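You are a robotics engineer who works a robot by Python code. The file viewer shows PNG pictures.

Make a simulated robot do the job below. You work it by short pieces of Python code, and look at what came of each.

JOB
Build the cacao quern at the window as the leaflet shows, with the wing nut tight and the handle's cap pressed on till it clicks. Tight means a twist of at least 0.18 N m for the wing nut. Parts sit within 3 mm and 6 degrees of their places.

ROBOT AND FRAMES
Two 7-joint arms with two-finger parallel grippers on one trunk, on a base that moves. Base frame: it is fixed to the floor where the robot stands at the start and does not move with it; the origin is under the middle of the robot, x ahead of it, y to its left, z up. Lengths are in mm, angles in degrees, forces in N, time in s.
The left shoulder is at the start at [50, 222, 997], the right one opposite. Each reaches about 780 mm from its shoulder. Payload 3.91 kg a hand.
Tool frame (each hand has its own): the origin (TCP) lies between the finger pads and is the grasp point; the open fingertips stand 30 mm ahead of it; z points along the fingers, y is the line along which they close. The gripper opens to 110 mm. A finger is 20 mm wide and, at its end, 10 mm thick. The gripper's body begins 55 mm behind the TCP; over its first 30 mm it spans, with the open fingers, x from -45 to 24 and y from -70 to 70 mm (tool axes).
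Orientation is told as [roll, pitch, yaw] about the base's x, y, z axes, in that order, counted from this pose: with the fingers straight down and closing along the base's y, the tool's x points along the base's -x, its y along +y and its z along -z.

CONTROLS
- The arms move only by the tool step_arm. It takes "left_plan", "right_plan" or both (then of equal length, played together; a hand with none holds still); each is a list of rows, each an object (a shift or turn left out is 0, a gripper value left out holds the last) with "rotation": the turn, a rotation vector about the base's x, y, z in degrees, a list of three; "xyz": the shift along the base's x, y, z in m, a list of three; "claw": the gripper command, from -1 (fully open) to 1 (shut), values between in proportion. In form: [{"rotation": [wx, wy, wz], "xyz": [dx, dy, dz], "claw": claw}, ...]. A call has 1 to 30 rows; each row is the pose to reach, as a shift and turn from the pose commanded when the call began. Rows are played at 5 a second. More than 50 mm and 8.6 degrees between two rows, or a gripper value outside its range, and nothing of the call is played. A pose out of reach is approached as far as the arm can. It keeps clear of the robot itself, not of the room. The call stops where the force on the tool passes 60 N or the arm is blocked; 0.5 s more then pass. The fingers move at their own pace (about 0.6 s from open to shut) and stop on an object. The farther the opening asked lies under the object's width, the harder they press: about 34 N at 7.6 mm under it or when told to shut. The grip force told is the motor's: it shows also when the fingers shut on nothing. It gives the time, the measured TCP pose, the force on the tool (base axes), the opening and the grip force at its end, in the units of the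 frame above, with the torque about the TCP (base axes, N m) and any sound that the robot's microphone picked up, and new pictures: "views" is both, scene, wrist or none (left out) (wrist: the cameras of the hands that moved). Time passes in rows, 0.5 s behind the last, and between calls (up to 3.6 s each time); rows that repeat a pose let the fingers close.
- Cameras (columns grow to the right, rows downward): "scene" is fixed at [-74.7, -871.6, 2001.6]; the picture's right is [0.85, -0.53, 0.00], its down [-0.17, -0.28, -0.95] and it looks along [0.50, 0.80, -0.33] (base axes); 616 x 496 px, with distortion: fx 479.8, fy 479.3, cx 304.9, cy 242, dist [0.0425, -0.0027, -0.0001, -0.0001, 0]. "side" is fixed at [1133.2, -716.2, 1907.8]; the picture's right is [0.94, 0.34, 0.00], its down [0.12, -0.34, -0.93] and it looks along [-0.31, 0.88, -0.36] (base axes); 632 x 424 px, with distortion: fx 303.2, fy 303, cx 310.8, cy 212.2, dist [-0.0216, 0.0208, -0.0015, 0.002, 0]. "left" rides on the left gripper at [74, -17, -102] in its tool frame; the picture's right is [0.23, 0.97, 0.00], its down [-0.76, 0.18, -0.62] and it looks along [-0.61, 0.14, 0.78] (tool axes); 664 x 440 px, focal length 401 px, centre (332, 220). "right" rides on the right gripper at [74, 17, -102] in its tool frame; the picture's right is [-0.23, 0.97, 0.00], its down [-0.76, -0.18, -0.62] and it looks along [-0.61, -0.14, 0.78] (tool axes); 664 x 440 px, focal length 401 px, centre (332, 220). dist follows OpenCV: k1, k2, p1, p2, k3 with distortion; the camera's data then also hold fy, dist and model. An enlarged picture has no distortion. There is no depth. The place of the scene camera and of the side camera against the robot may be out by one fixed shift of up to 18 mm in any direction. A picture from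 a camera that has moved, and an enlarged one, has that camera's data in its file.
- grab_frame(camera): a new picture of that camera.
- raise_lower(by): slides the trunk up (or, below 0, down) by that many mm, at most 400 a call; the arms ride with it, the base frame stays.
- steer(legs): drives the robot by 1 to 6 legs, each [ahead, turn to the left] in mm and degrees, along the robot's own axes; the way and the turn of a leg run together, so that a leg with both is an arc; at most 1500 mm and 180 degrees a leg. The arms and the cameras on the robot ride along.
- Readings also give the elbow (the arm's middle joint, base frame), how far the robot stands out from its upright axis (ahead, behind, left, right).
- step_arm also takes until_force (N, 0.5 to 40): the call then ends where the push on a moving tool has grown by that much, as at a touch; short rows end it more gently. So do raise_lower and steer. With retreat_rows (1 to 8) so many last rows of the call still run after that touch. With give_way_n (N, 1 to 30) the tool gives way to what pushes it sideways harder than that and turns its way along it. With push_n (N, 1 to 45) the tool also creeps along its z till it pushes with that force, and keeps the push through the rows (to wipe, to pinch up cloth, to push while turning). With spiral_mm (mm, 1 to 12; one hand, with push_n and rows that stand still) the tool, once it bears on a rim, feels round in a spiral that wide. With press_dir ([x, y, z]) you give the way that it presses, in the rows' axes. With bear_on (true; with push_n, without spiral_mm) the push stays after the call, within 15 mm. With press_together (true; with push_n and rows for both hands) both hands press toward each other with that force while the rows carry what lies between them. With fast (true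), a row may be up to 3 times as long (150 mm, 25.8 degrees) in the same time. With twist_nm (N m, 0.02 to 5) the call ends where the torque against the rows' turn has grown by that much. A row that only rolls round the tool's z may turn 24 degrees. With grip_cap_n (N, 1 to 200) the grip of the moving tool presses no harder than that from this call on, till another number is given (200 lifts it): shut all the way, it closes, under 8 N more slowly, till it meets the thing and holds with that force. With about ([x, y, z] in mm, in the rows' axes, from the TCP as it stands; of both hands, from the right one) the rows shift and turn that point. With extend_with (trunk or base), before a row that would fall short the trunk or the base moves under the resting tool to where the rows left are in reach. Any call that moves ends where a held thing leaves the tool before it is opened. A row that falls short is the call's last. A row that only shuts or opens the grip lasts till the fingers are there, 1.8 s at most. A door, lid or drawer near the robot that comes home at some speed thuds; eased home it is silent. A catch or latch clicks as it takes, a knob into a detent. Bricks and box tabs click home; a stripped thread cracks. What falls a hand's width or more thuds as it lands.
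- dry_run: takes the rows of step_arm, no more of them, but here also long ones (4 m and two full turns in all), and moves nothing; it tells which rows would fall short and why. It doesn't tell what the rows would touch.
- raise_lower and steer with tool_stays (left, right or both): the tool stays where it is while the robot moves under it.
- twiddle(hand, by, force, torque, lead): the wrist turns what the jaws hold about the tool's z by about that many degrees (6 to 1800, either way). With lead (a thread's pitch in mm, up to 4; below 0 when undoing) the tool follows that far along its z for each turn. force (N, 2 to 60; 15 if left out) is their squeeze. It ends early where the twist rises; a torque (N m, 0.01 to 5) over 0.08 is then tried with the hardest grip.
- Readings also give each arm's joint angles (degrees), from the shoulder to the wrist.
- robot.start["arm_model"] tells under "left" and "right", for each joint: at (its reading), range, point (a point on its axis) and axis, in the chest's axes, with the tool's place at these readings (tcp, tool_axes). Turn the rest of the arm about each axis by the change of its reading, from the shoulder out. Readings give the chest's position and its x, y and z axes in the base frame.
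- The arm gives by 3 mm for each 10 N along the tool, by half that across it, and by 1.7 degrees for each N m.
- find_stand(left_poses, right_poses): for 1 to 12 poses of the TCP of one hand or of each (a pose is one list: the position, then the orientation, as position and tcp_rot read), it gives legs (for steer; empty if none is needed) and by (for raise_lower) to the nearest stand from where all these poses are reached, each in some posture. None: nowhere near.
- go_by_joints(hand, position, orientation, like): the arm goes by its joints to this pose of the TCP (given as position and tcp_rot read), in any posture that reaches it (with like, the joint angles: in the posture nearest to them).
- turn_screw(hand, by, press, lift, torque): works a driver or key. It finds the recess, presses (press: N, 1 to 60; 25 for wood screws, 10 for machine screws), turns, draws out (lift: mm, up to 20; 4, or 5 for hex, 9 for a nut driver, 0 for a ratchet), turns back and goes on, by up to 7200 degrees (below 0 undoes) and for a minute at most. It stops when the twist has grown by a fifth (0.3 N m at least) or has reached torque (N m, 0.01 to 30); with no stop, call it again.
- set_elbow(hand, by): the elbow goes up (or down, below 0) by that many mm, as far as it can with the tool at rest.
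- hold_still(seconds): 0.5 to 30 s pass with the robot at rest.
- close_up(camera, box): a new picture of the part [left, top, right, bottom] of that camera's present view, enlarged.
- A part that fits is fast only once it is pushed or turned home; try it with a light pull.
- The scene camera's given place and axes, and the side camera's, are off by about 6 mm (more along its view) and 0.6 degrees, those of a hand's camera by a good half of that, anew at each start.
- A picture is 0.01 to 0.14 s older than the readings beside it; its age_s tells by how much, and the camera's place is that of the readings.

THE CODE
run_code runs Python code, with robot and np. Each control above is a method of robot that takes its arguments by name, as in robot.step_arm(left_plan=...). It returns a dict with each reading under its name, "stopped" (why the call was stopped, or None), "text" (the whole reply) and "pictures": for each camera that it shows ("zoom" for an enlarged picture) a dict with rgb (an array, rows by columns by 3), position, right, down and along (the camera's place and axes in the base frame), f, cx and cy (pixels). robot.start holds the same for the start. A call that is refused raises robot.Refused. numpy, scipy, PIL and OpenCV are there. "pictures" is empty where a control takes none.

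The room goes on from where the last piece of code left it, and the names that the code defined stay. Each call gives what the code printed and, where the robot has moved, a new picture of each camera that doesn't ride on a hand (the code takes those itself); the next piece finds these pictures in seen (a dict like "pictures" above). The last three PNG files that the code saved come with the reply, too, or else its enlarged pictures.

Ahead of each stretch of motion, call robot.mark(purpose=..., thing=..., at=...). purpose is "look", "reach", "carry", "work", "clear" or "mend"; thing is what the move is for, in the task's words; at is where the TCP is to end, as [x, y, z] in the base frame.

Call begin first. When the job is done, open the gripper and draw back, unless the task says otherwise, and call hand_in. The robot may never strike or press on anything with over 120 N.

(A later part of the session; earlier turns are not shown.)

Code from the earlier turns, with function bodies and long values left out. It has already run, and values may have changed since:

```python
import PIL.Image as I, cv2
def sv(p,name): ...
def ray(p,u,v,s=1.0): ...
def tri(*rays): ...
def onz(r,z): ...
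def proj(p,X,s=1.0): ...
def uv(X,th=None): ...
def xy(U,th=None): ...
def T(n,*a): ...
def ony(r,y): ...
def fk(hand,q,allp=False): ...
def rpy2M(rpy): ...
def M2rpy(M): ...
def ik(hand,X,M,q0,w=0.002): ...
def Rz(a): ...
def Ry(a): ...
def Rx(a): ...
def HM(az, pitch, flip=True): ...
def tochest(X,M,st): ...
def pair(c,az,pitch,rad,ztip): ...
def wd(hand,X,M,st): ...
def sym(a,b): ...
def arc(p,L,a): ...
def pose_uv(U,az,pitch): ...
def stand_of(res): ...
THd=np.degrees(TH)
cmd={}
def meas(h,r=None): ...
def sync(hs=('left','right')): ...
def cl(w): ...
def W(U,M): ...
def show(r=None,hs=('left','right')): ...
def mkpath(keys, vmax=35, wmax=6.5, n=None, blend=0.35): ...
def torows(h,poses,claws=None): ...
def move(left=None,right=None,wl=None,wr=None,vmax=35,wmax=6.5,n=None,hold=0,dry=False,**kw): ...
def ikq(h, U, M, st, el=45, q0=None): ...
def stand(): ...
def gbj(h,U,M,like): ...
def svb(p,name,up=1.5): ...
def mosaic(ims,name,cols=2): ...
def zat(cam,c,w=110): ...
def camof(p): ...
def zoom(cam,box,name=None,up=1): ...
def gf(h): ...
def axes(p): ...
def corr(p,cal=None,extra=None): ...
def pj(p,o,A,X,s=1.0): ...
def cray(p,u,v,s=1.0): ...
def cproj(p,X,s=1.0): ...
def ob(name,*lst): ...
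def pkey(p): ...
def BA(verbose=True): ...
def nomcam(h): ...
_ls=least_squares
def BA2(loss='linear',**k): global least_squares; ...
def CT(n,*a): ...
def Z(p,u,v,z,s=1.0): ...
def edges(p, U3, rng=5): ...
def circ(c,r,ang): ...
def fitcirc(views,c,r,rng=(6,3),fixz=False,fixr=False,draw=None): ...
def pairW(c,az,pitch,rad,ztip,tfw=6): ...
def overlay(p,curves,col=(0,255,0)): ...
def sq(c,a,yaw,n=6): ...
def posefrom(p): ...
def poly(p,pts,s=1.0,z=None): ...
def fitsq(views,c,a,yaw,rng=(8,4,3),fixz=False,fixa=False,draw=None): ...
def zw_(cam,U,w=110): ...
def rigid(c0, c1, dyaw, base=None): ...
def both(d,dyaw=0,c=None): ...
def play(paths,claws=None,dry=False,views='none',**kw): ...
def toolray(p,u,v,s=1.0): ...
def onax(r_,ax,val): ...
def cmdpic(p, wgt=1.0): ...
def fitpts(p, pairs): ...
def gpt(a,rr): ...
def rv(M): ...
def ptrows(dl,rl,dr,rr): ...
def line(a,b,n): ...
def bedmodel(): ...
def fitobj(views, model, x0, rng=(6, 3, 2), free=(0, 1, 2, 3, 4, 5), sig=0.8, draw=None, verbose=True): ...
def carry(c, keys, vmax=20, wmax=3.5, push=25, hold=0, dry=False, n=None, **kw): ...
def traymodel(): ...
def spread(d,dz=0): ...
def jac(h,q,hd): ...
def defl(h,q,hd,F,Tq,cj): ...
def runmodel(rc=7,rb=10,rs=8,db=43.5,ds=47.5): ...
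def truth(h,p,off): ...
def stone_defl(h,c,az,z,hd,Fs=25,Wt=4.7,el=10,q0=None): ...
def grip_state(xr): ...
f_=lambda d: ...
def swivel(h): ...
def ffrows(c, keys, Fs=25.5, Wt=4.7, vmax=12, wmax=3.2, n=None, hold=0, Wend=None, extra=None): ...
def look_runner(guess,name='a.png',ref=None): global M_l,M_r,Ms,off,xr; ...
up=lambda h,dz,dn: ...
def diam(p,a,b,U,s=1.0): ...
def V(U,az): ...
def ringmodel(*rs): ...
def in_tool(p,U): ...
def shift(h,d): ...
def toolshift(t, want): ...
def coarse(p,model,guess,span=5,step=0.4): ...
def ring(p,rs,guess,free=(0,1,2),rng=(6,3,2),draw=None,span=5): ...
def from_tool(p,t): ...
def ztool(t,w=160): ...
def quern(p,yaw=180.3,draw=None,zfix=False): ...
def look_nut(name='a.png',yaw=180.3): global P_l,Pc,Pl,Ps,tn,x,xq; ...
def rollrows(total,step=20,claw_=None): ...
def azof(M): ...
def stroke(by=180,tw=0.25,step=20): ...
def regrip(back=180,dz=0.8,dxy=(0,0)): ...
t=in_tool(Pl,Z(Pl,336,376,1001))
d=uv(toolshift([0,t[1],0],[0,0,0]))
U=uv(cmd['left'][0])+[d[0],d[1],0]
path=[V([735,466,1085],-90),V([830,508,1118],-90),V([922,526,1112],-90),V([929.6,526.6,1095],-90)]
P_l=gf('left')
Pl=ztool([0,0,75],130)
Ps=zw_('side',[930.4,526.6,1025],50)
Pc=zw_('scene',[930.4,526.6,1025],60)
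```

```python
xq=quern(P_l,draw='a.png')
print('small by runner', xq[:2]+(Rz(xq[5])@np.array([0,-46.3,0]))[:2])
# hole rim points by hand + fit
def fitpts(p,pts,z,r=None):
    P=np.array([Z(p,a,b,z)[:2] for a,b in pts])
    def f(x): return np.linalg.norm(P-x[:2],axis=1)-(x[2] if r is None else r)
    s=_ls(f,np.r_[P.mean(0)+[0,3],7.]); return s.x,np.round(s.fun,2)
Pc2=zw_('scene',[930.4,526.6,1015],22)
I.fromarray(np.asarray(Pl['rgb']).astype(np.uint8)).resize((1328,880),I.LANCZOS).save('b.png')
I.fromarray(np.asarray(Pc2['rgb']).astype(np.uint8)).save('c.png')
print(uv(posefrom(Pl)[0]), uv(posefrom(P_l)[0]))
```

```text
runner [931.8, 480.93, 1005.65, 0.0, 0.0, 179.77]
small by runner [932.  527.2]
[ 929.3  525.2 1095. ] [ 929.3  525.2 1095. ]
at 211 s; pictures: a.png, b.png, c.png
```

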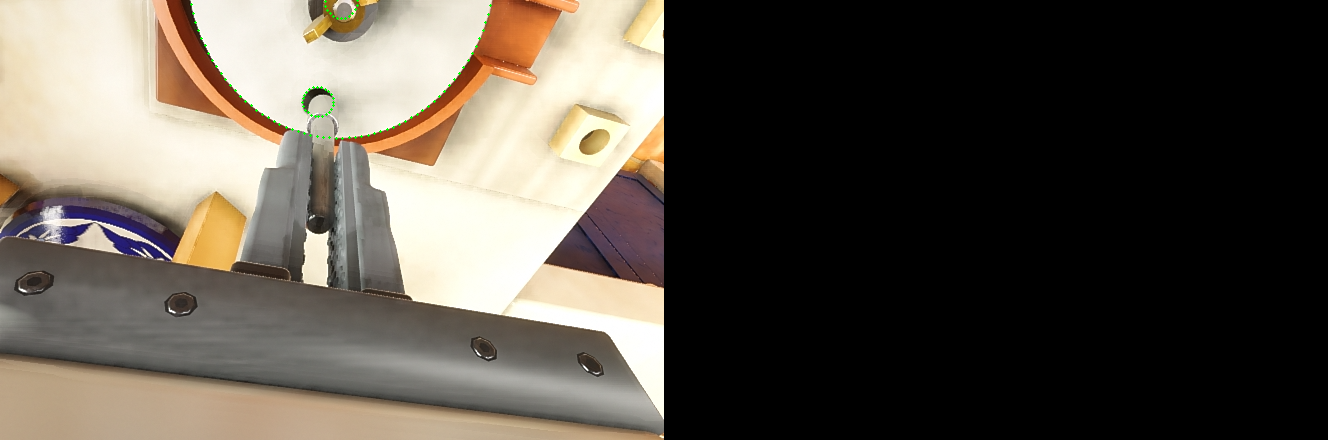

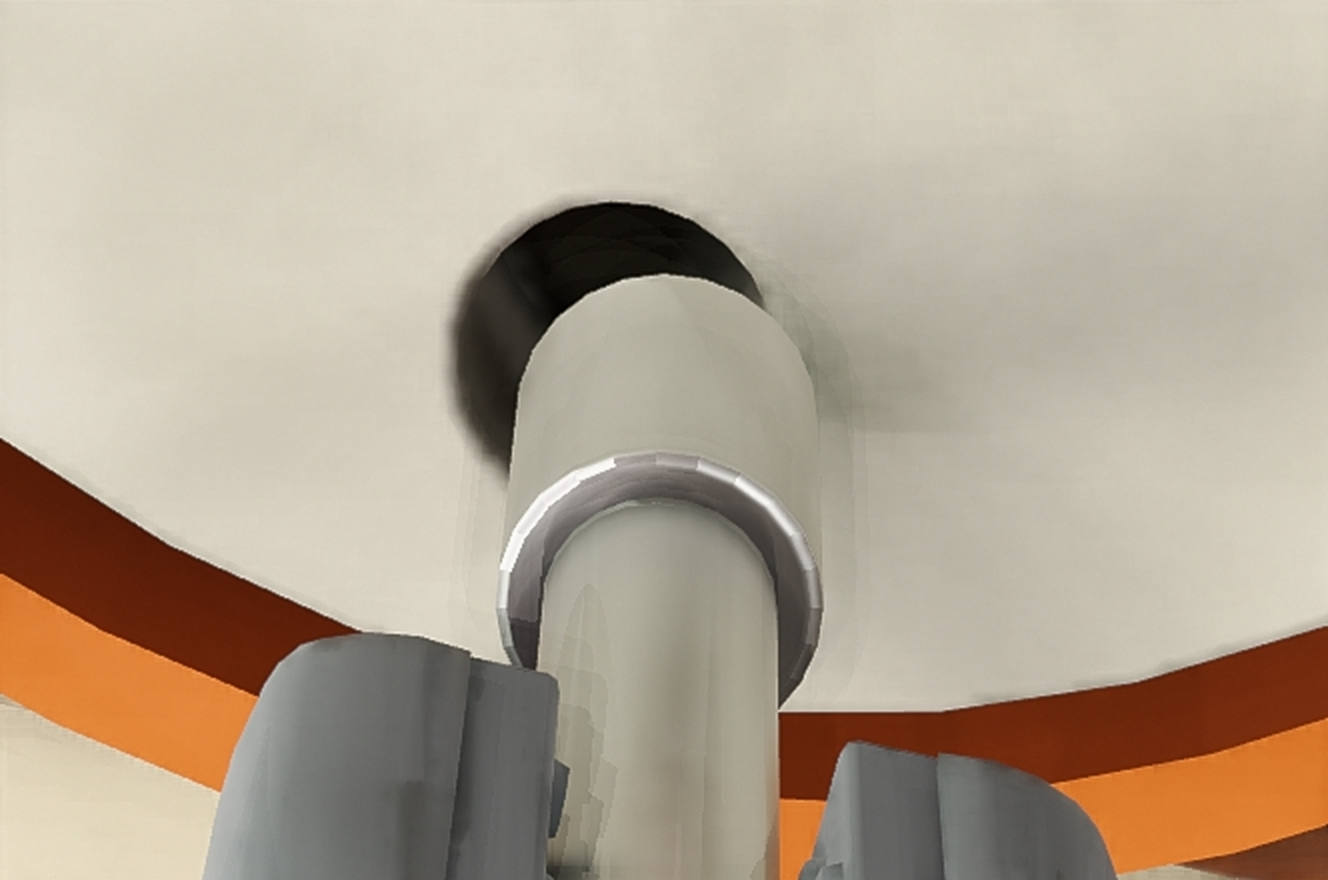

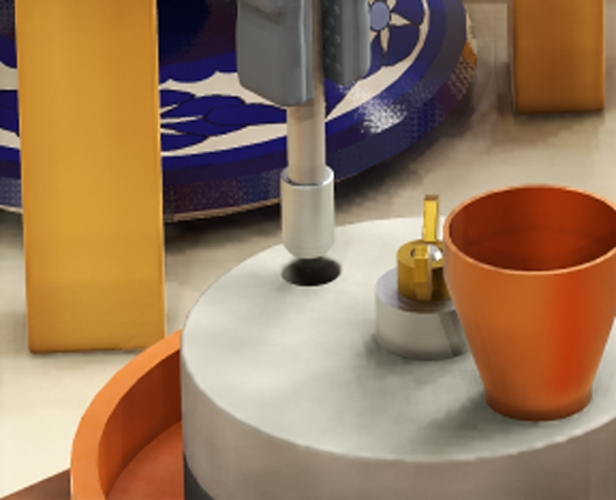

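```python
hp=np.array([(452,340),(465,290),(495,255),(540,222),(580,206),(620,202),(665,208),(710,233),(740,262),(762,300),(457,390),(478,435)])/2-0.25
fp=np.array([(497,610),(503,560),(540,497),(578,470),(615,456),(660,451),(702,458),(745,478),(782,511),(808,556),(823,606),(817,650),(800,686),(508,652)])/2-0.25
Xp=uv(posefrom(Pl)[0])
for z in (1005.5,1006.5,1007.5): print('hole',z,fitpts(Pl,hp,z)[0].round(2))
for zt in (58,59,60,61,62): print('foot top',zt,fitpts(Pl,fp,Xp[2]-zt)[0].round(2))
# scene: vertical planes through foot and hole
def plane(p,u,v):
    o,d=cray(p,u,v); o=uv(o) ; d=Rz(-THd)@d; n=np.array([d[1],-d[0]]); n/=np.linalg.norm(n); return n,n@o[:2]
n1,c1=plane(Pc2,308.5,240); n2,c2=plane(Pc2,311.3,271); n3,c3=plane(Pc2,306.8,180)
print(n1,'foot',n1@np.array([930,526])-c1,'hole',n2@np.array([930,526])-c2,'foottop',n3@np.array([930,526])-c3)
Pc3=Pc2['rgb'][150:310,250:370]
I.fromarray(np.asarray(Pc3).astype(np.uint8)).resize((720,960),I.BICUBIC).save('a.png')
```

```text
hole 1005.5 [931.6 527.9   7.9]
hole 1006.5 [931.7 527.5   7.9]
hole 1007.5 [931.8 527.1   7.8]
foot top 58 [929.4 525.4   6.9]
foot top 59 [929.4 525.9   7. ]
foot top 60 [929.3 526.3   7. ]
foot top 61 [929.2 526.8   7.1]
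foot top 62 [929.1 527.2   7.1]
[ 0.8 -0.6] foot 0.43152731637712805 hole -0.09992921901090313 foottop 0.4715821496649255
at 211 s; pictures: a.png
```

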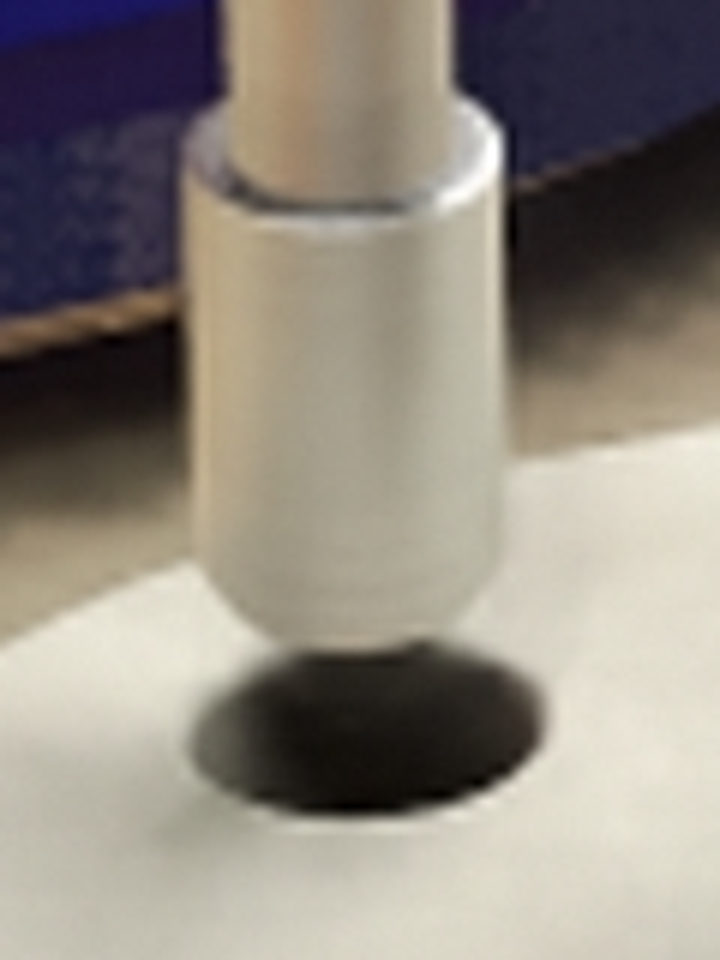

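```python
U=np.array([929.6+2.3,526.6+1.9,0])
robot.mark(purpose='carry',thing='steel pin',at=xy(U+[0,0,1067]).tolist())
move(left=[V(U+[0,0,1092],-90),V(U+[0,0,1060],-90)],vmax=5,until_force=5)
show(hs=['left'])
P_l=gf('left'); Pl=ztool([0,0,60],130)
Ps=zw_('side',[930.4,526.6,1025],50); Pc=zw_('scene',[930.4,526.6,1020],30)
mosaic([P_l,Pl,Ps,Pc],'c.png')
```

```text
left uvz [ 930.9  527.5 1064.7] cmd [ 931.9  528.5 1064.7] rot err [ 0.1 -0.1 -0.1] F [0.3 0.1 0.5] T [-0.01, 0.0, 0.0] w 9.1 g 33.5
   q [14.2, 101.1, -24.6, 81.2, -77.8, 81.7, -68.0] elbow [ 658.9  616.5 1293. ]
base [311.5 227.7] -35.5 chest z 1241.0 t 213.3 stopped: stopped in row 10 (left hand): the force on the tool changed by as much as was asked; the commanded pose now lies on the row's line, as far along as the tool got
  | left joints allow a turn about the tool's z of: [100.0, -280.0] / stops so far: 1 / stopped in row 10 (left hand): the force on the tool changed by as much as was asked; the commanded pose now lies on the row's line, as far along as the tool got
at 213 s; pictures: scene, side, c.png
```

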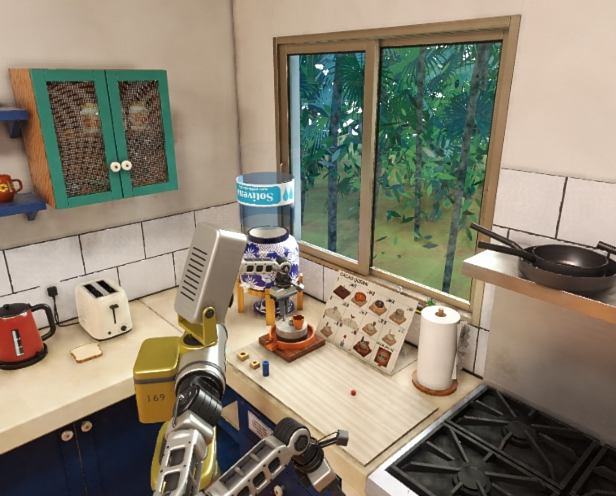

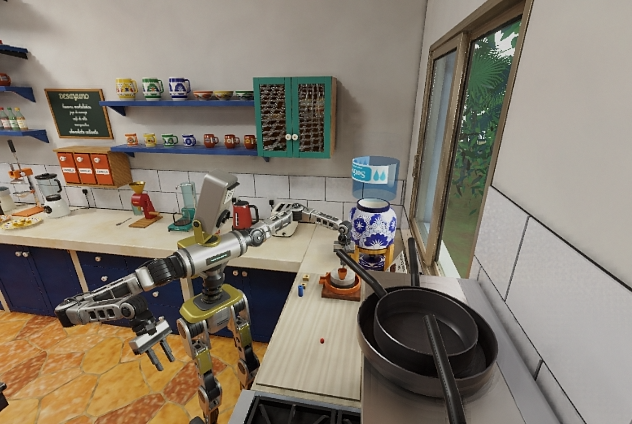

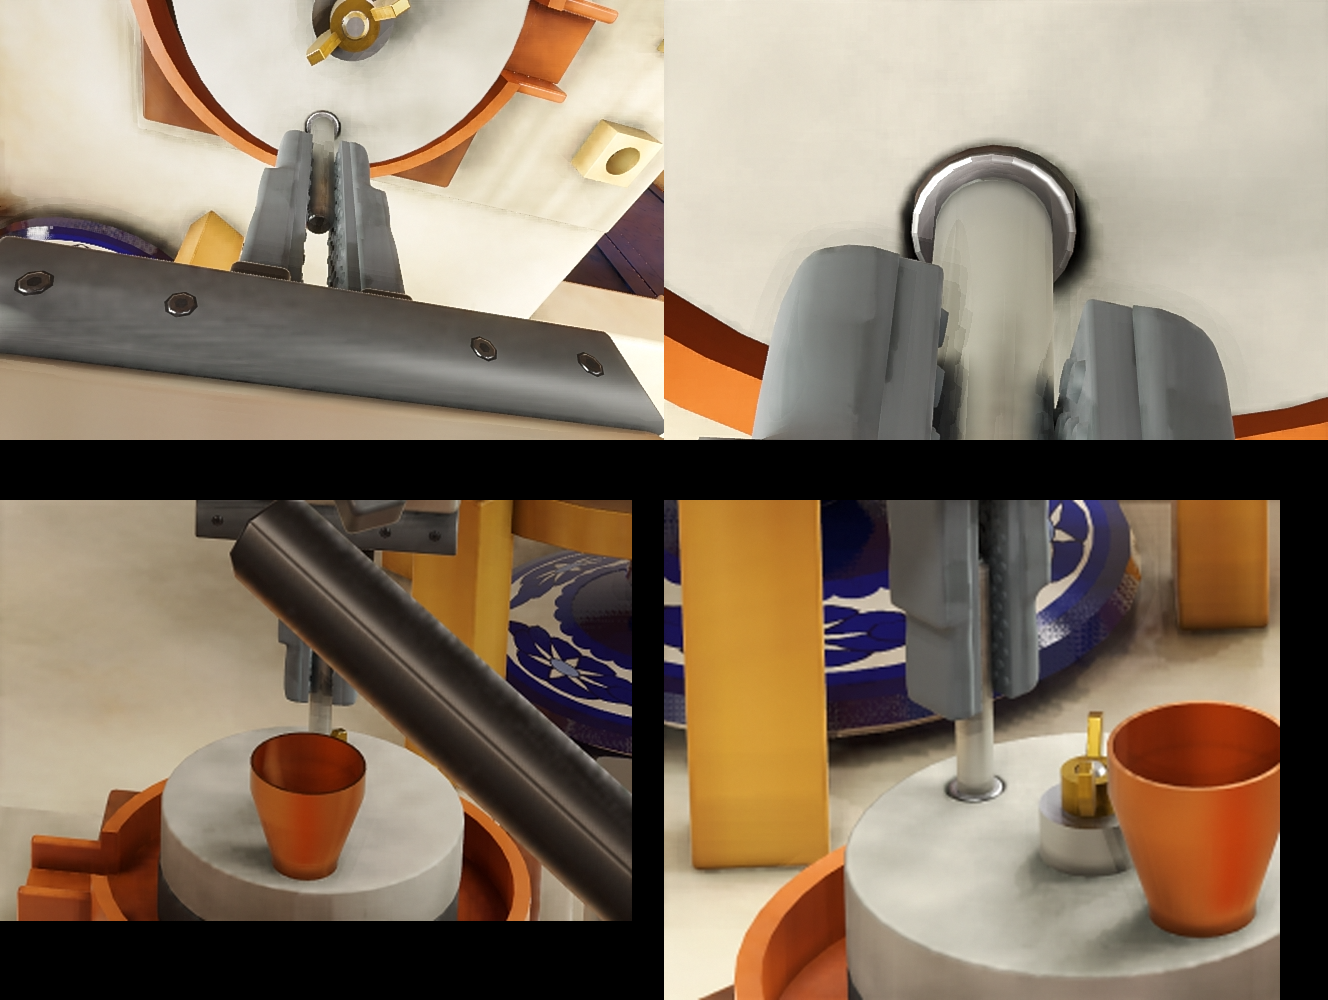

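```python
for az in (-90,):
    path=[V([931.9,528.5,1125],-90),V([850,480,1120],az),V([728,394,1050],az),V([717.1,389.8,1012],az),V([717.1,389.8,962],az)]
    print(az,move(left=path,dry=True)['text'])
Ps=zw_('side',[717,390,940],50); Pc=zw_('scene',[717,390,940],50)
mosaic([Ps,Pc],'c.png')
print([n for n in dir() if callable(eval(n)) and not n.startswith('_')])
```

```text
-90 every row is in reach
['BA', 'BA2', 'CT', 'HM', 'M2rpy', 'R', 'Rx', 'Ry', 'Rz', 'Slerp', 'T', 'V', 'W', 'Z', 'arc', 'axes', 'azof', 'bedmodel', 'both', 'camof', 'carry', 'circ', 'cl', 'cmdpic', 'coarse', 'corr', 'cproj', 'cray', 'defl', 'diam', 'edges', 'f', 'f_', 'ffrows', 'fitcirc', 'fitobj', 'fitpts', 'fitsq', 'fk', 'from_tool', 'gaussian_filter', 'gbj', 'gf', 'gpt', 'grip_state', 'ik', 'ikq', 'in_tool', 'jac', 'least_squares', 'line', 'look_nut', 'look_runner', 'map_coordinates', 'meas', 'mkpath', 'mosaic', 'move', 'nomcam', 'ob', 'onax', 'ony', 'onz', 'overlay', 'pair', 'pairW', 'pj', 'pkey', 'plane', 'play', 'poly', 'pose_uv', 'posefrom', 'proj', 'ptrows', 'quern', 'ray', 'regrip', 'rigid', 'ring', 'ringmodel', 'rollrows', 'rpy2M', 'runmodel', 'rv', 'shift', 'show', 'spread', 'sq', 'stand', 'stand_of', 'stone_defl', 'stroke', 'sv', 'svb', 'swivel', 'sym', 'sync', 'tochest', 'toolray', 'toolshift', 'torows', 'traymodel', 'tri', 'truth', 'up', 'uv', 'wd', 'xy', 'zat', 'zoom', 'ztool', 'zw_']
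at 213 s; pictures: scene, side, c.png
```

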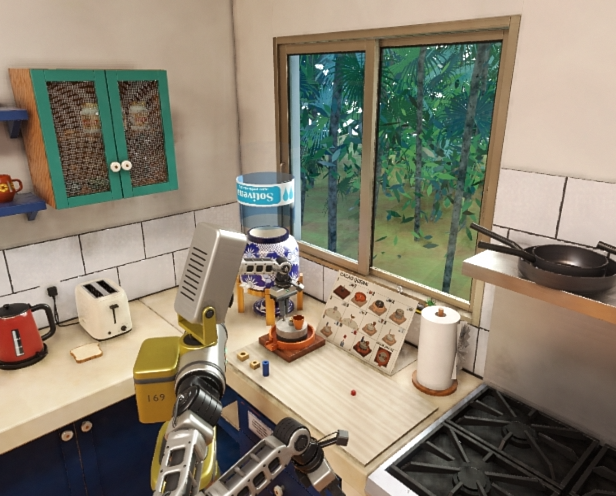

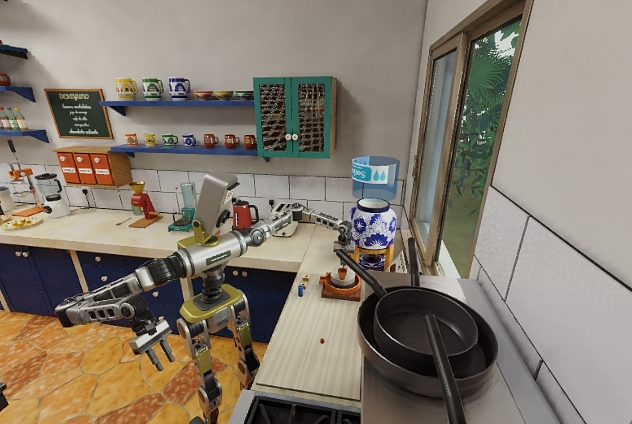

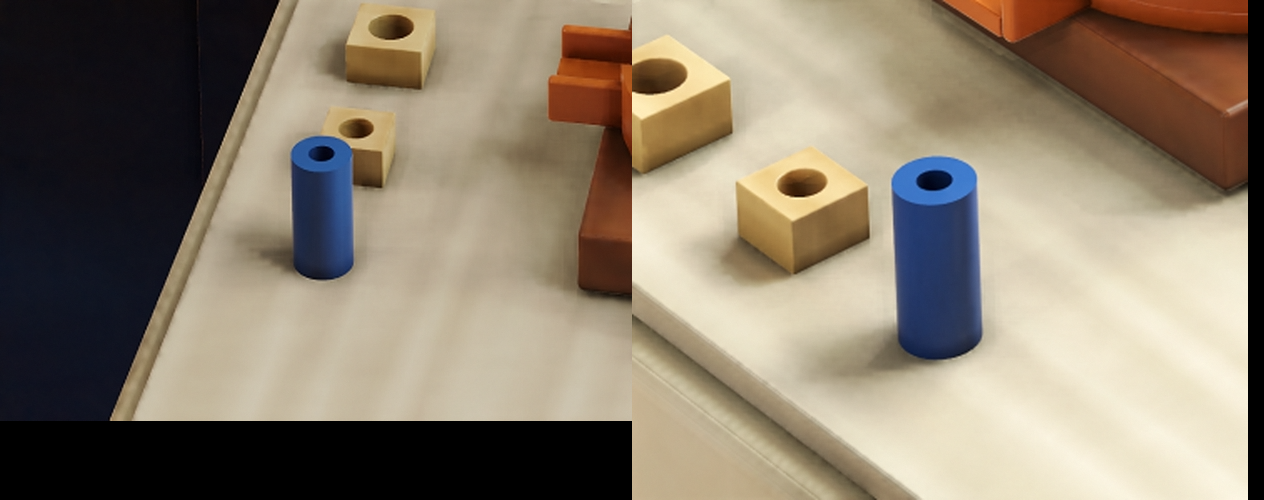

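```python
robot.mark(purpose='clear',thing='steel pin',at=xy([931.9,528.5,1122]).tolist())
move(left=V([931.9,528.5,1064.7],-90),wl=44,n=2)
show(hs=['left'])
Pp=ztool([0,0,25],260)   # the freed pin, seen from where the hand stands
robot.mark(purpose='reach',thing='blue sleeve',at=xy([717.1,389.8,1010]).tolist())
keys={'left':[cmd['left'],V([931.9,528.5,1132],-90),V([850,480,1122],-90),V([728,394,1050],-90),V([717.5,389.8,1010],-90)]}
pth=mkpath(keys,32,6.5)
print([np.round(uv(p[0])).tolist() for p in pth['left']])
mosaic([Pp],'c.png',cols=1)
```

```text
left uvz [ 930.9  527.5 1064.6] cmd [ 931.9  528.5 1064.7] rot err [ 0.1 -0.1 -0.1] F [1.  0.5 0.2] T [0.0, -0.01, 0.04] w 44.2 g 0.0
   q [14.2, 101.1, -24.6, 81.2, -77.8, 81.7, -68.0] elbow [ 658.9  616.5 1293. ]
base [311.5 227.7] -35.5 chest z 1241.0 t 214.1 stopped: None
  | left joints allow a turn about the tool's z of: [100.0, -280.0] / stops so far: 1
[[932.0, 529.0, 1078.0], [932.0, 529.0, 1104.0], [925.0, 525.0, 1125.0], [906.0, 513.0, 1129.0], [881.0, 498.0, 1126.0], [856.0, 483.0, 1121.0], [834.0, 469.0, 1112.0], [812.0, 453.0, 1100.0], [791.0, 438.0, 1087.0], [769.0, 423.0, 1074.0], [748.0, 408.0, 1062.0], [730.0, 396.0, 1045.0], [721.0, 391.0, 1023.0], [718.0, 390.0, 1010.0]]
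at 214 s; pictures: scene, side, c.png
```

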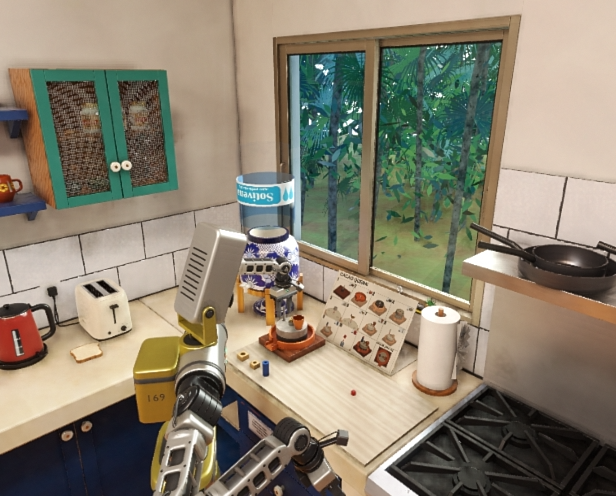

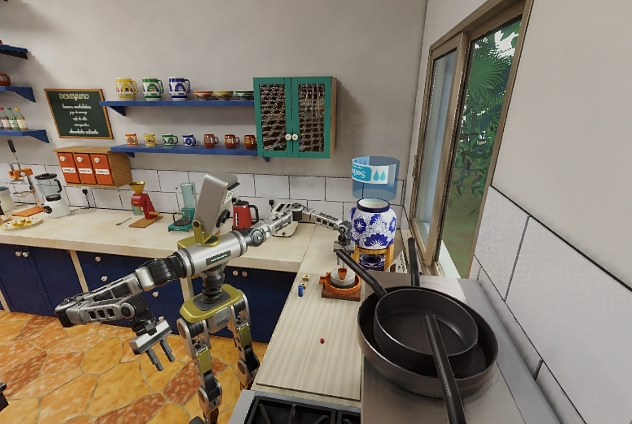

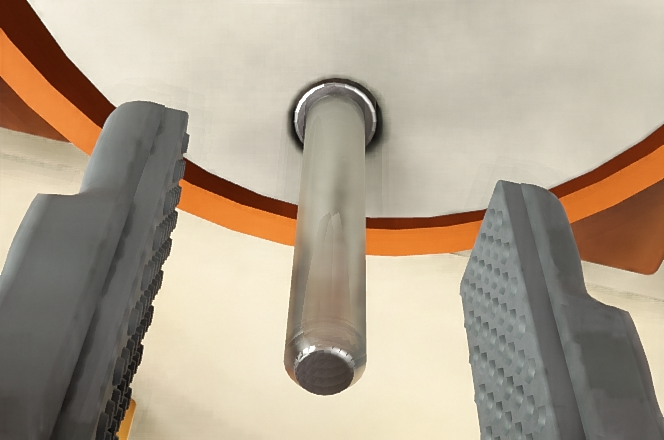

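```python
Xp=uv(posefrom(Pp)[0])
for zt in (-8,-9,-10): print(zt,in_tool(Pp,Z(Pp,324,371,Xp[2]-zt)))
play(pth,{'left':[cl(44)]*3+[cl(50)]*(len(pth['left'])-3)})
show(hs=['left'])
P_l=gf('left'); Pl=zw_('left',[717.1,389.8,960],200)
x,t=ring(Pl,(12.95,5.55),[717.1,389.8,966],draw='a.png')
Ps=zw_('side',[931,527,1040],45); Pc=zw_('scene',[931,527,1040],45)
mosaic([P_l,Pl,Ps,Pc],'c.png')
```

```text
-8 [-1.3 -0.1 -8. ]
-9 [-0.5 -0.2 -9. ]
-10 [  0.3  -0.4 -10. ]
left uvz [ 714.7  388.8 1010.6] cmd [ 717.5  389.8 1010. ] rot err [ 0.1 -0.2 -0.2] F [ 0.3  0.4 -0.7] T [-0.01, 0.0, 0.01] w 50.1 g 0.0
   q [22.6, 113.6, -44.9, 140.9, -91.5, 60.5, -16.8] elbow [ 622.7  623.4 1343.2]
base [311.5 227.7] -35.5 chest z 1241.0 t 217.4 stopped: None
  | left joints allow a turn about the tool's z of: [150.0, -190.0] / stops so far: 1
ring [718.38, 391.23, 966.6, 0.0, 0.0] in tool [-0.52, -3.09, 45.31]
at 217 s; pictures: scene, side, a.png, c.png
```

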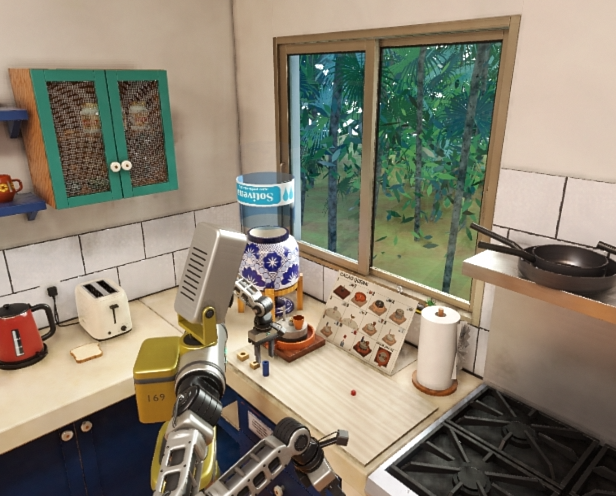

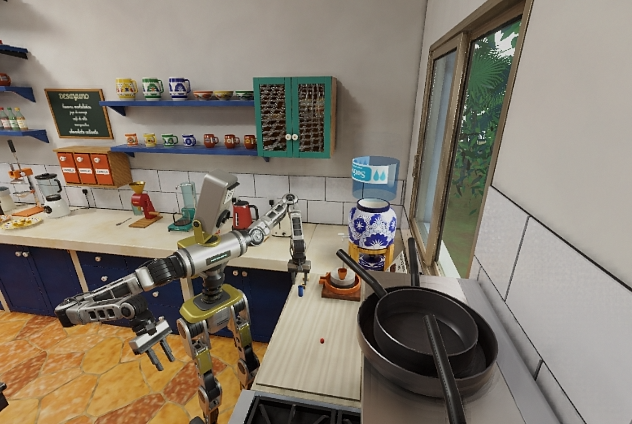

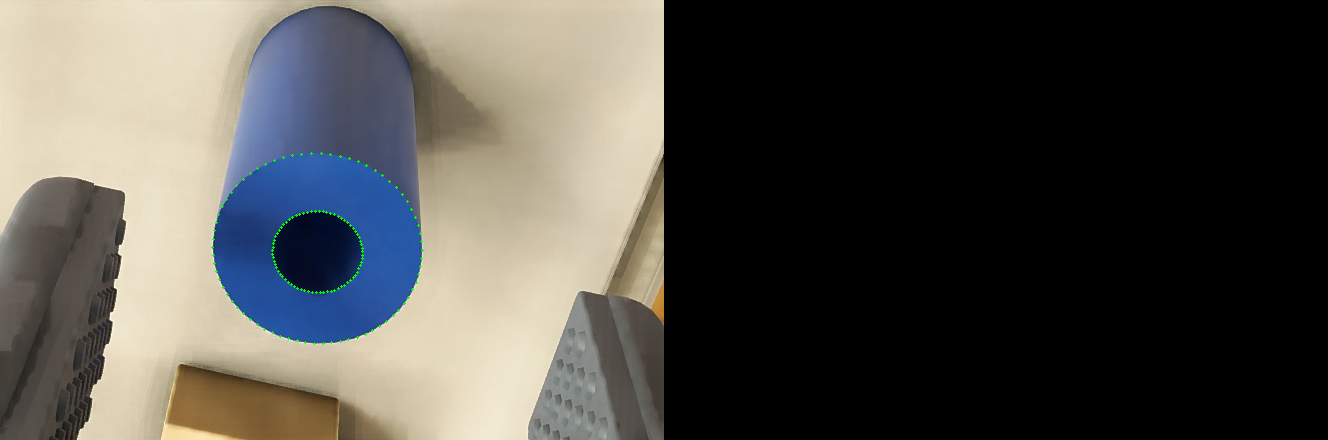

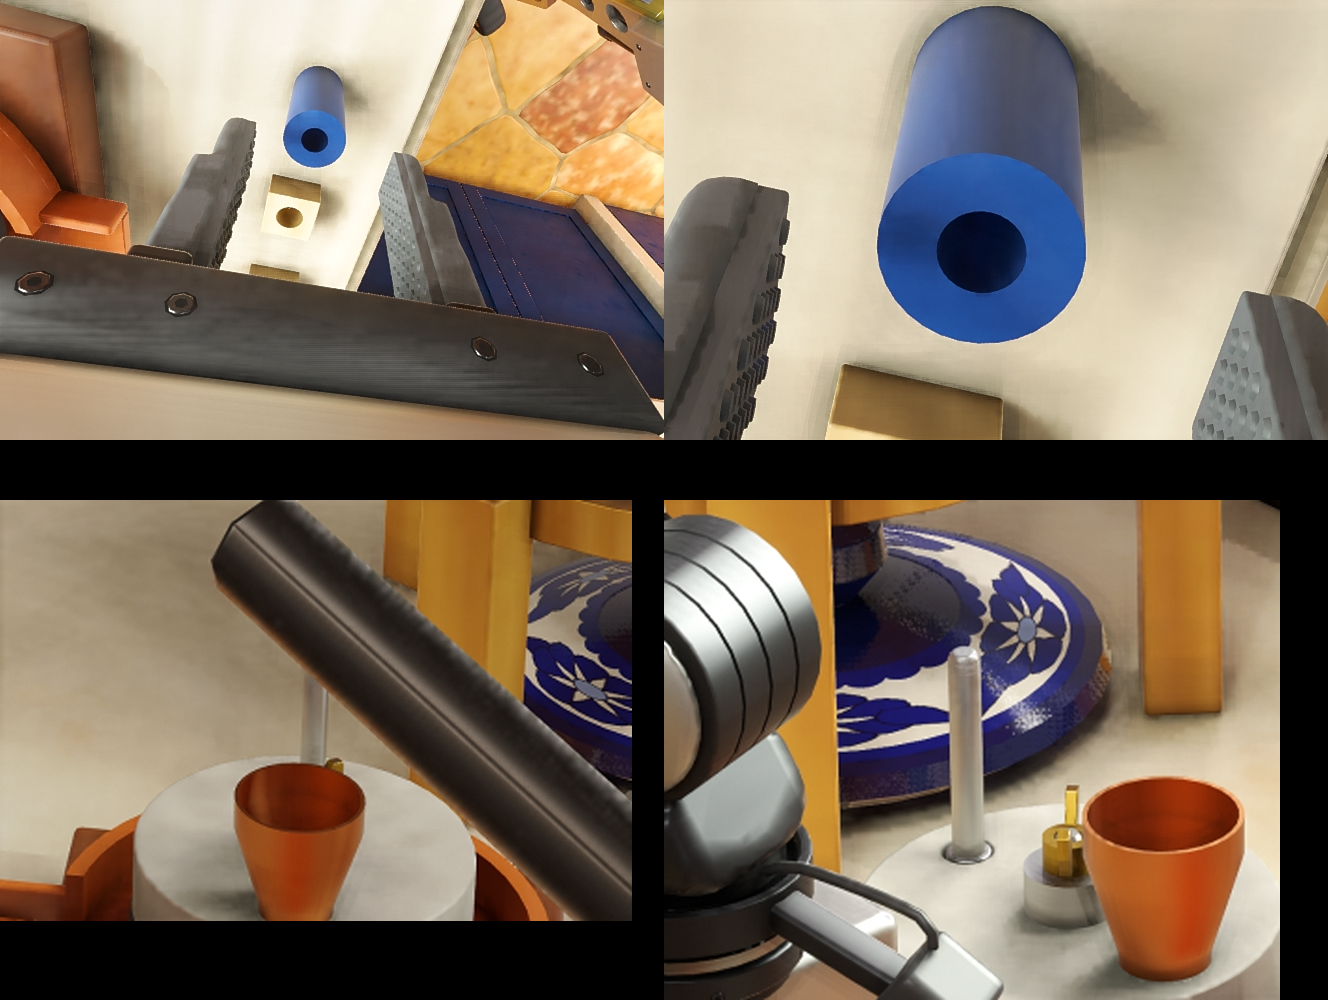

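```python
Pc_pin=Pc
U=np.array([717.5+2.3,389.8+0.5,965.0])
robot.mark(purpose='reach',thing='blue sleeve',at=xy(U).tolist())
move(left=V(U,-90),wl=42,vmax=16)
show(hs=['left'])
Pl=ztool([0,0,15],260)
x,t=ring(Pl,(12.95,5.55),from_tool(Pl,[0,0,0]),draw='a.png')
```

```text
left uvz [718.4 390.9 965.8] cmd [719.8 390.3 965. ] rot err [ 0.1 -0.2 -0.2] F [-0.1 -0.3 -0.4] T [0.02, -0.01, -0.03] w 42.1 g 0.1
   q [17.6, 106.7, -48.6, 137.6, -102.1, 58.0, -13.1] elbow [ 643.1  620.1 1312.4]
base [311.5 227.7] -35.5 chest z 1241.0 t 218.8 stopped: None
  | left joints allow a turn about the tool's z of: [160.0, -180.0] / stops so far: 1
ring [717.23, 390.4, 966.81, 0.0, 0.0] in tool [-0.11, 0.53, -0.49]
at 219 s; pictures: scene, side, a.png
```

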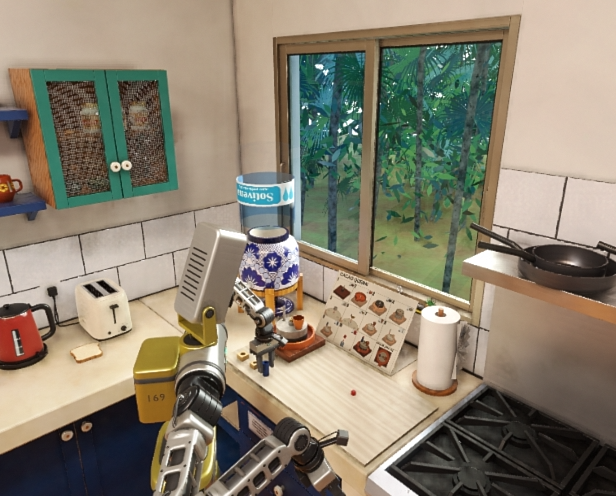

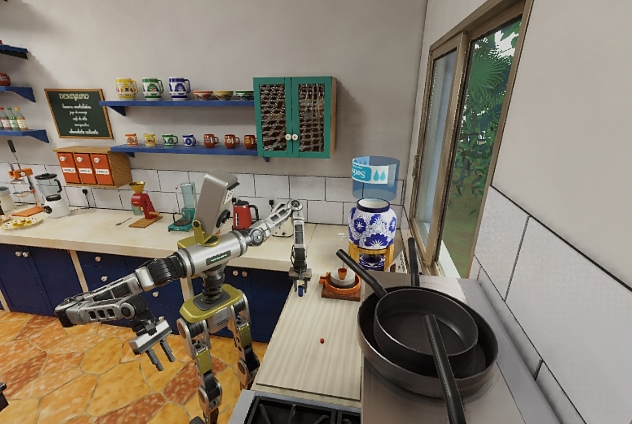

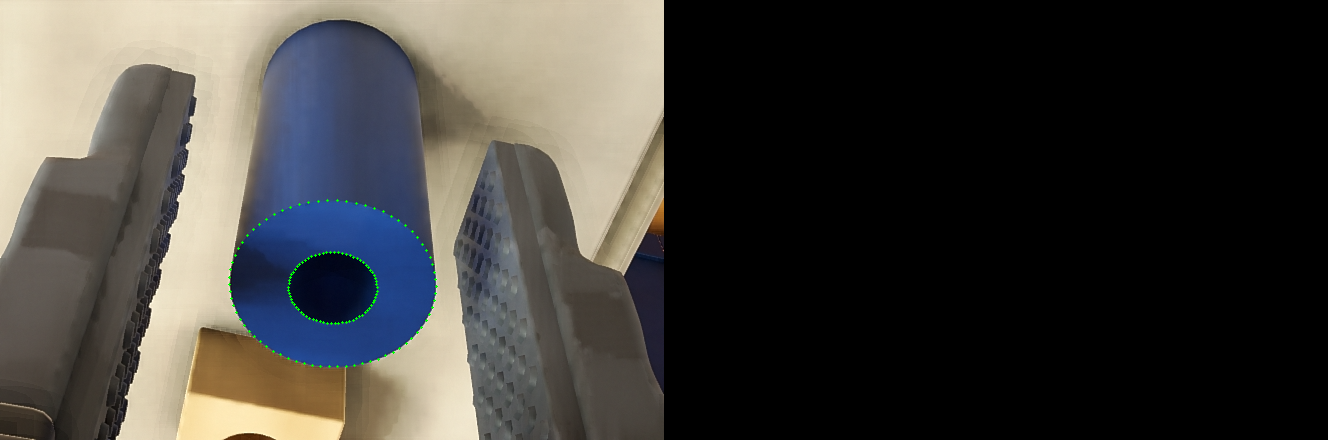

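```python
move(left=V([719.5,390.3,965],-90),wl=10,n=1,hold=2,grip_cap_n=25)
show(hs=['left'])
robot.mark(purpose='carry',thing='blue sleeve',at=xy([931.9,528.5,1062]).tolist())
path=[V([722,392,1025],-90),V([815,470,1135],-90),V([915,522,1153],-90),V([931.7,528.5,1138],-90)]
dr=move(left=path,dry=True)['text']; print(dr)
if 'every row' in dr:
    move(left=path,vmax=30)
    show(hs=['left'])
    P_l=gf('left'); Pl=ztool([0,0,45],260)
    x,ts_=ring(Pl,(12.95,5.55),from_tool(Pl,[0,0,0]))
    Ps=zw_('side',[931,527,1070],50); Pc=zw_('scene',[931,527,1065],45)
    mosaic([P_l,Pl,Ps,Pc],'c.png')
```

```text
left uvz [718.3 391.  965.8] cmd [719.5 390.3 965. ] rot err [ 0.1 -0.2 -0.2] F [ 0.4 -0.1 -0.8] T [0.0, -0.04, -0.01] w 25.2 g 20.5
   q [17.6, 106.7, -48.7, 137.6, -102.1, 58.0, -13.1] elbow [ 643.1  620.1 1312.4]
base [311.5 227.7] -35.5 chest z 1241.0 t 220.2 stopped: None
  | left joints allow a turn about the tool's z of: [160.0, -180.0] / stops so far: 1
every row is in reach
left uvz [ 932.5  528.5 1137.5] cmd [ 931.7  528.5 1138. ] rot err [ 0.  0. -0.] F [-0.5  0.7  0.2] T [0.04, -0.04, -0.01] w 25.2 g 20.4
   q [9.6, 106.9, -13.9, 78.4, -72.8, 89.6, -69.8] elbow [ 655.8  610.1 1324.4]
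base [311.5 227.7] -35.5 chest z 1241.0 t 223.7 stopped: None
  | left joints allow a turn about the tool's z of: [100.0, -270.0] / stops so far: 1
ring [931.19, 528.11, 1138.14, 0.0, 0.0] in tool [0.25, -0.15, -0.74]
at 224 s; pictures: scene, side, c.png
```

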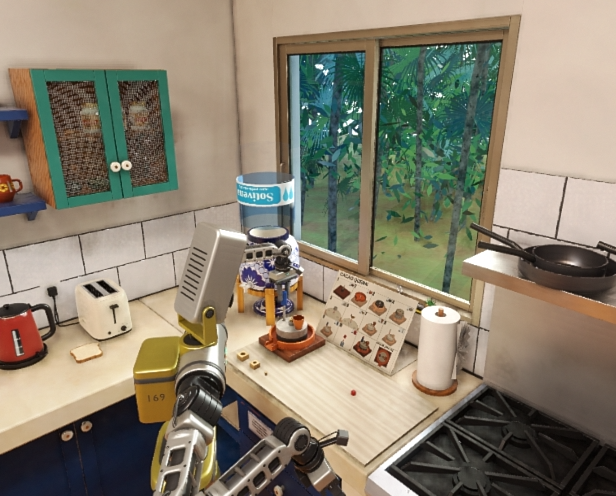

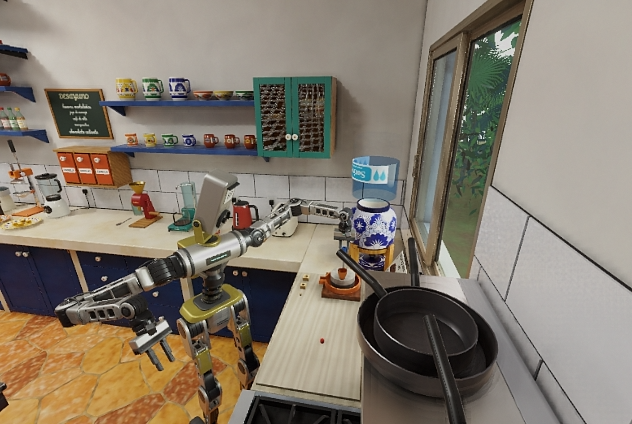

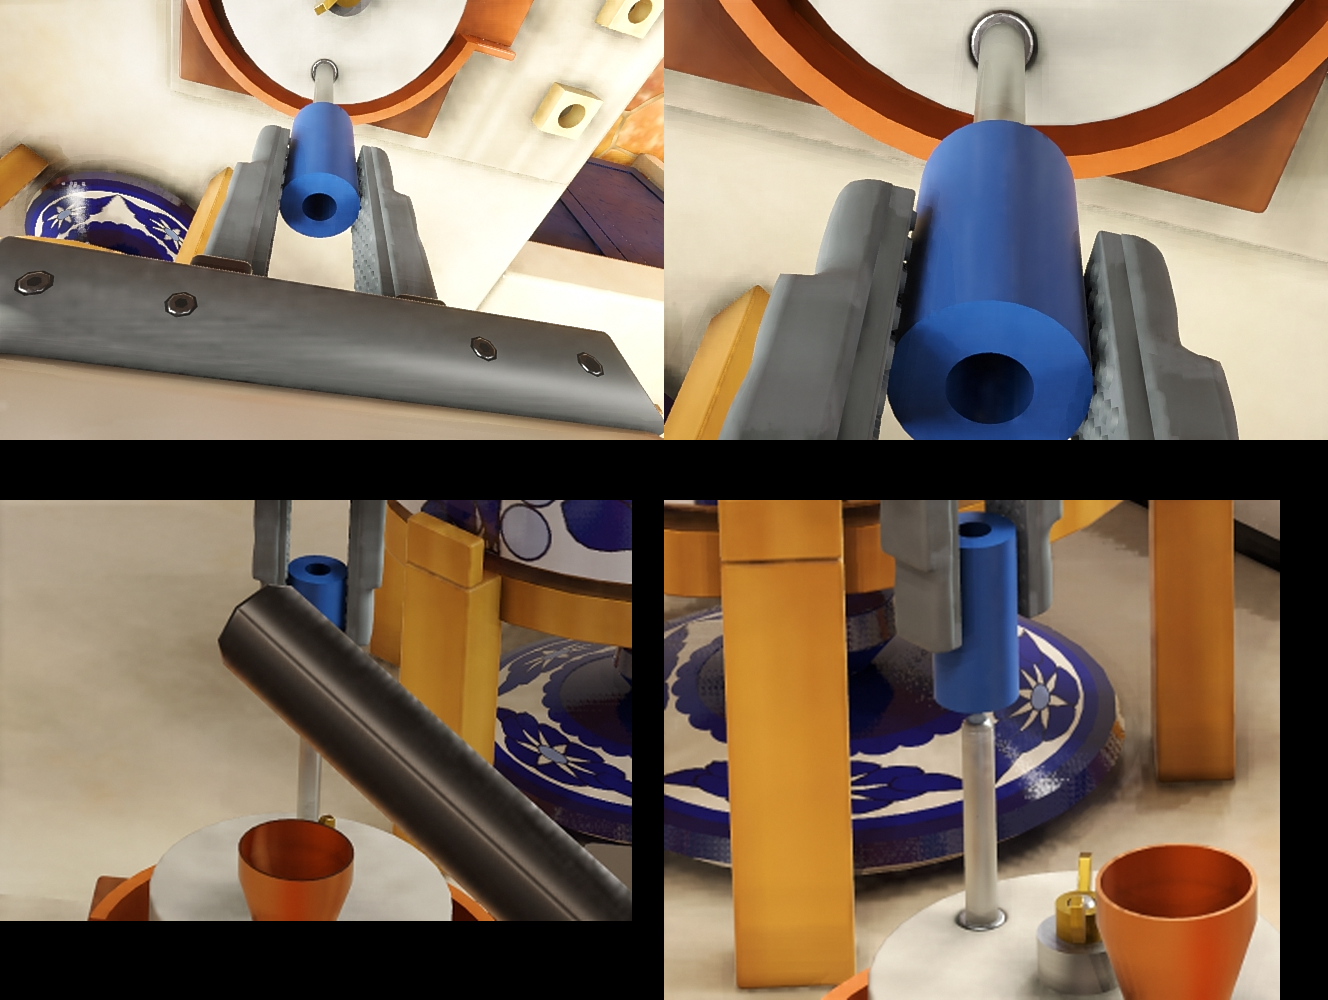

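```python
Pl2=ztool([0,0,85],130)
Pc2=zw_('scene',[931,527,1080],20)
im=np.asarray(Pl2['rgb']).astype(np.uint8); im=cv2.resize(im,None,fx=2,fy=2,interpolation=cv2.INTER_CUBIC)
for z in range(55,135,10):
    q=cproj(Pl2,xy(from_tool(Pl2,[0.25,-0.15,z])))*2+.5; cv2.circle(im,(int(round(q[0])),int(round(q[1]))),2,(0,255,0),-1)
for u in circ((0,0,55.3),12.95,np.arange(0,360,10.)):
    q=cproj(Pl2,xy(from_tool(Pl2,u+[0.25,-0.15,0])))*2+.5; cv2.circle(im,(int(round(q[0])),int(round(q[1]))),1,(255,0,0),-1)
I.fromarray(im).save('a.png')
I.fromarray(np.asarray(Pc2['rgb'][150:350,220:400]).astype(np.uint8)).resize((900,1000),I.BICUBIC).save('b.png')
print(uv(posefrom(Pl2)[0]))
```

```text
[ 931.   528.4 1137.4]
at 224 s; pictures: a.png, b.png
```

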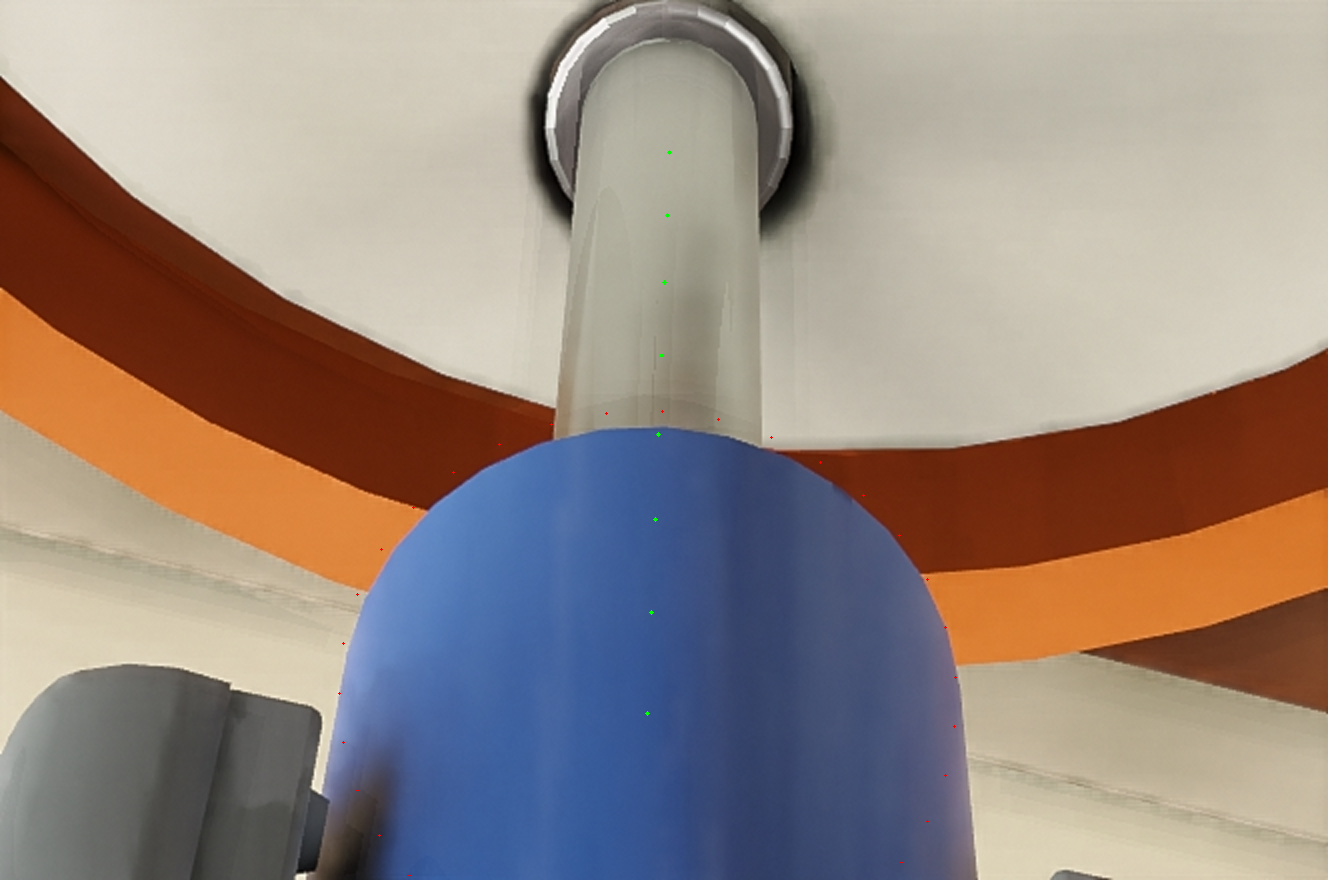

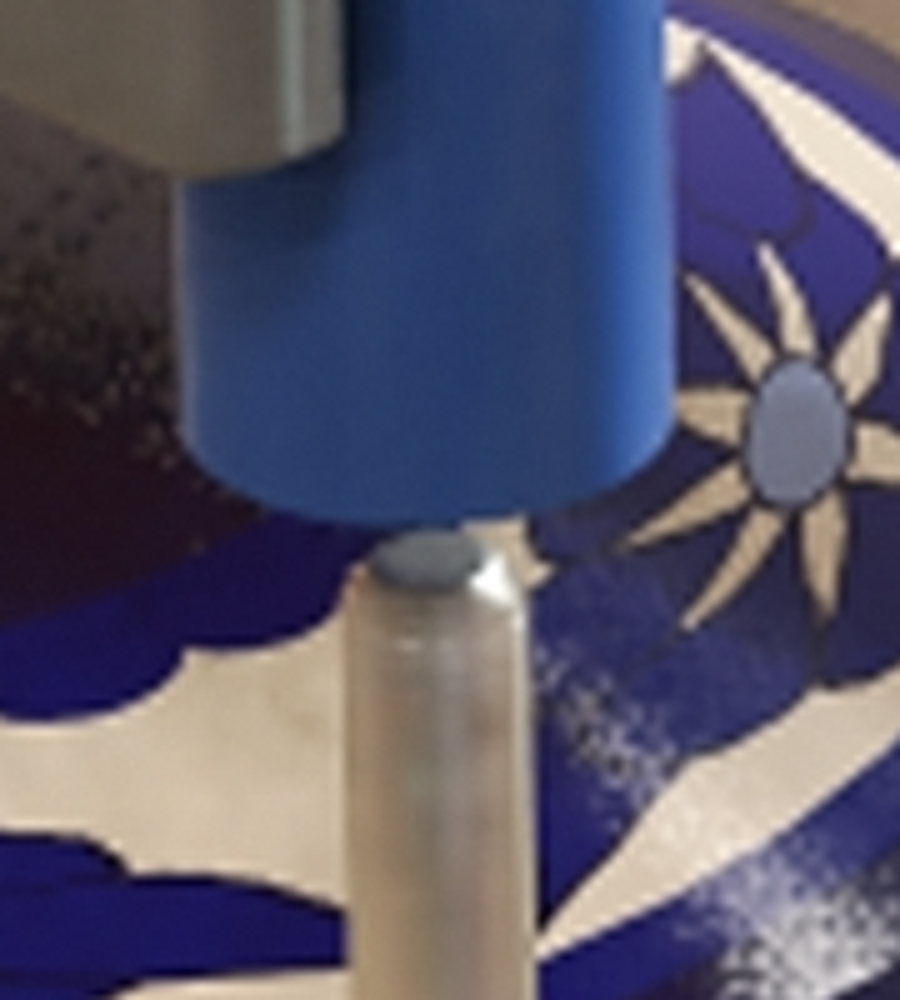

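```python
move(left=V([931.8,528.4,1057],-90),vmax=5,until_force=4)
show(hs=['left'])
P_l=gf('left'); Pl=ztool([0,0,20],260)
Ps=zw_('side',[931,527,1040],50); Pc=zw_('scene',[931,527,1040],45)
mosaic([P_l,Pl,Ps,Pc],'c.png')
```

```text
left uvz [ 932.3  527.8 1061.3] cmd [ 931.8  528.4 1061.4] rot err [ 0.  -0.1 -0. ] F [1.  0.5 0.4] T [0.0, 0.01, 0.02] w 25.2 g 20.5
   q [10.9, 102.2, -23.7, 81.0, -75.9, 79.7, -68.7] elbow [ 658.7  615.  1295.7]
base [311.4 227.7] -35.5 chest z 1241.0 t 228.1 stopped: stopped in row 19 (left hand): the force on the tool changed by as much as was asked; the commanded pose now lies on the row's line, as far along as the tool got
  | left joints allow a turn about the tool's z of: [100.0, -280.0] / stops so far: 1 / stopped in row 19 (left hand): the force on the tool changed by as much as was asked; the commanded pose now lies on the row's line, as far along as the tool got
at 228 s; pictures: scene, side, c.png
```

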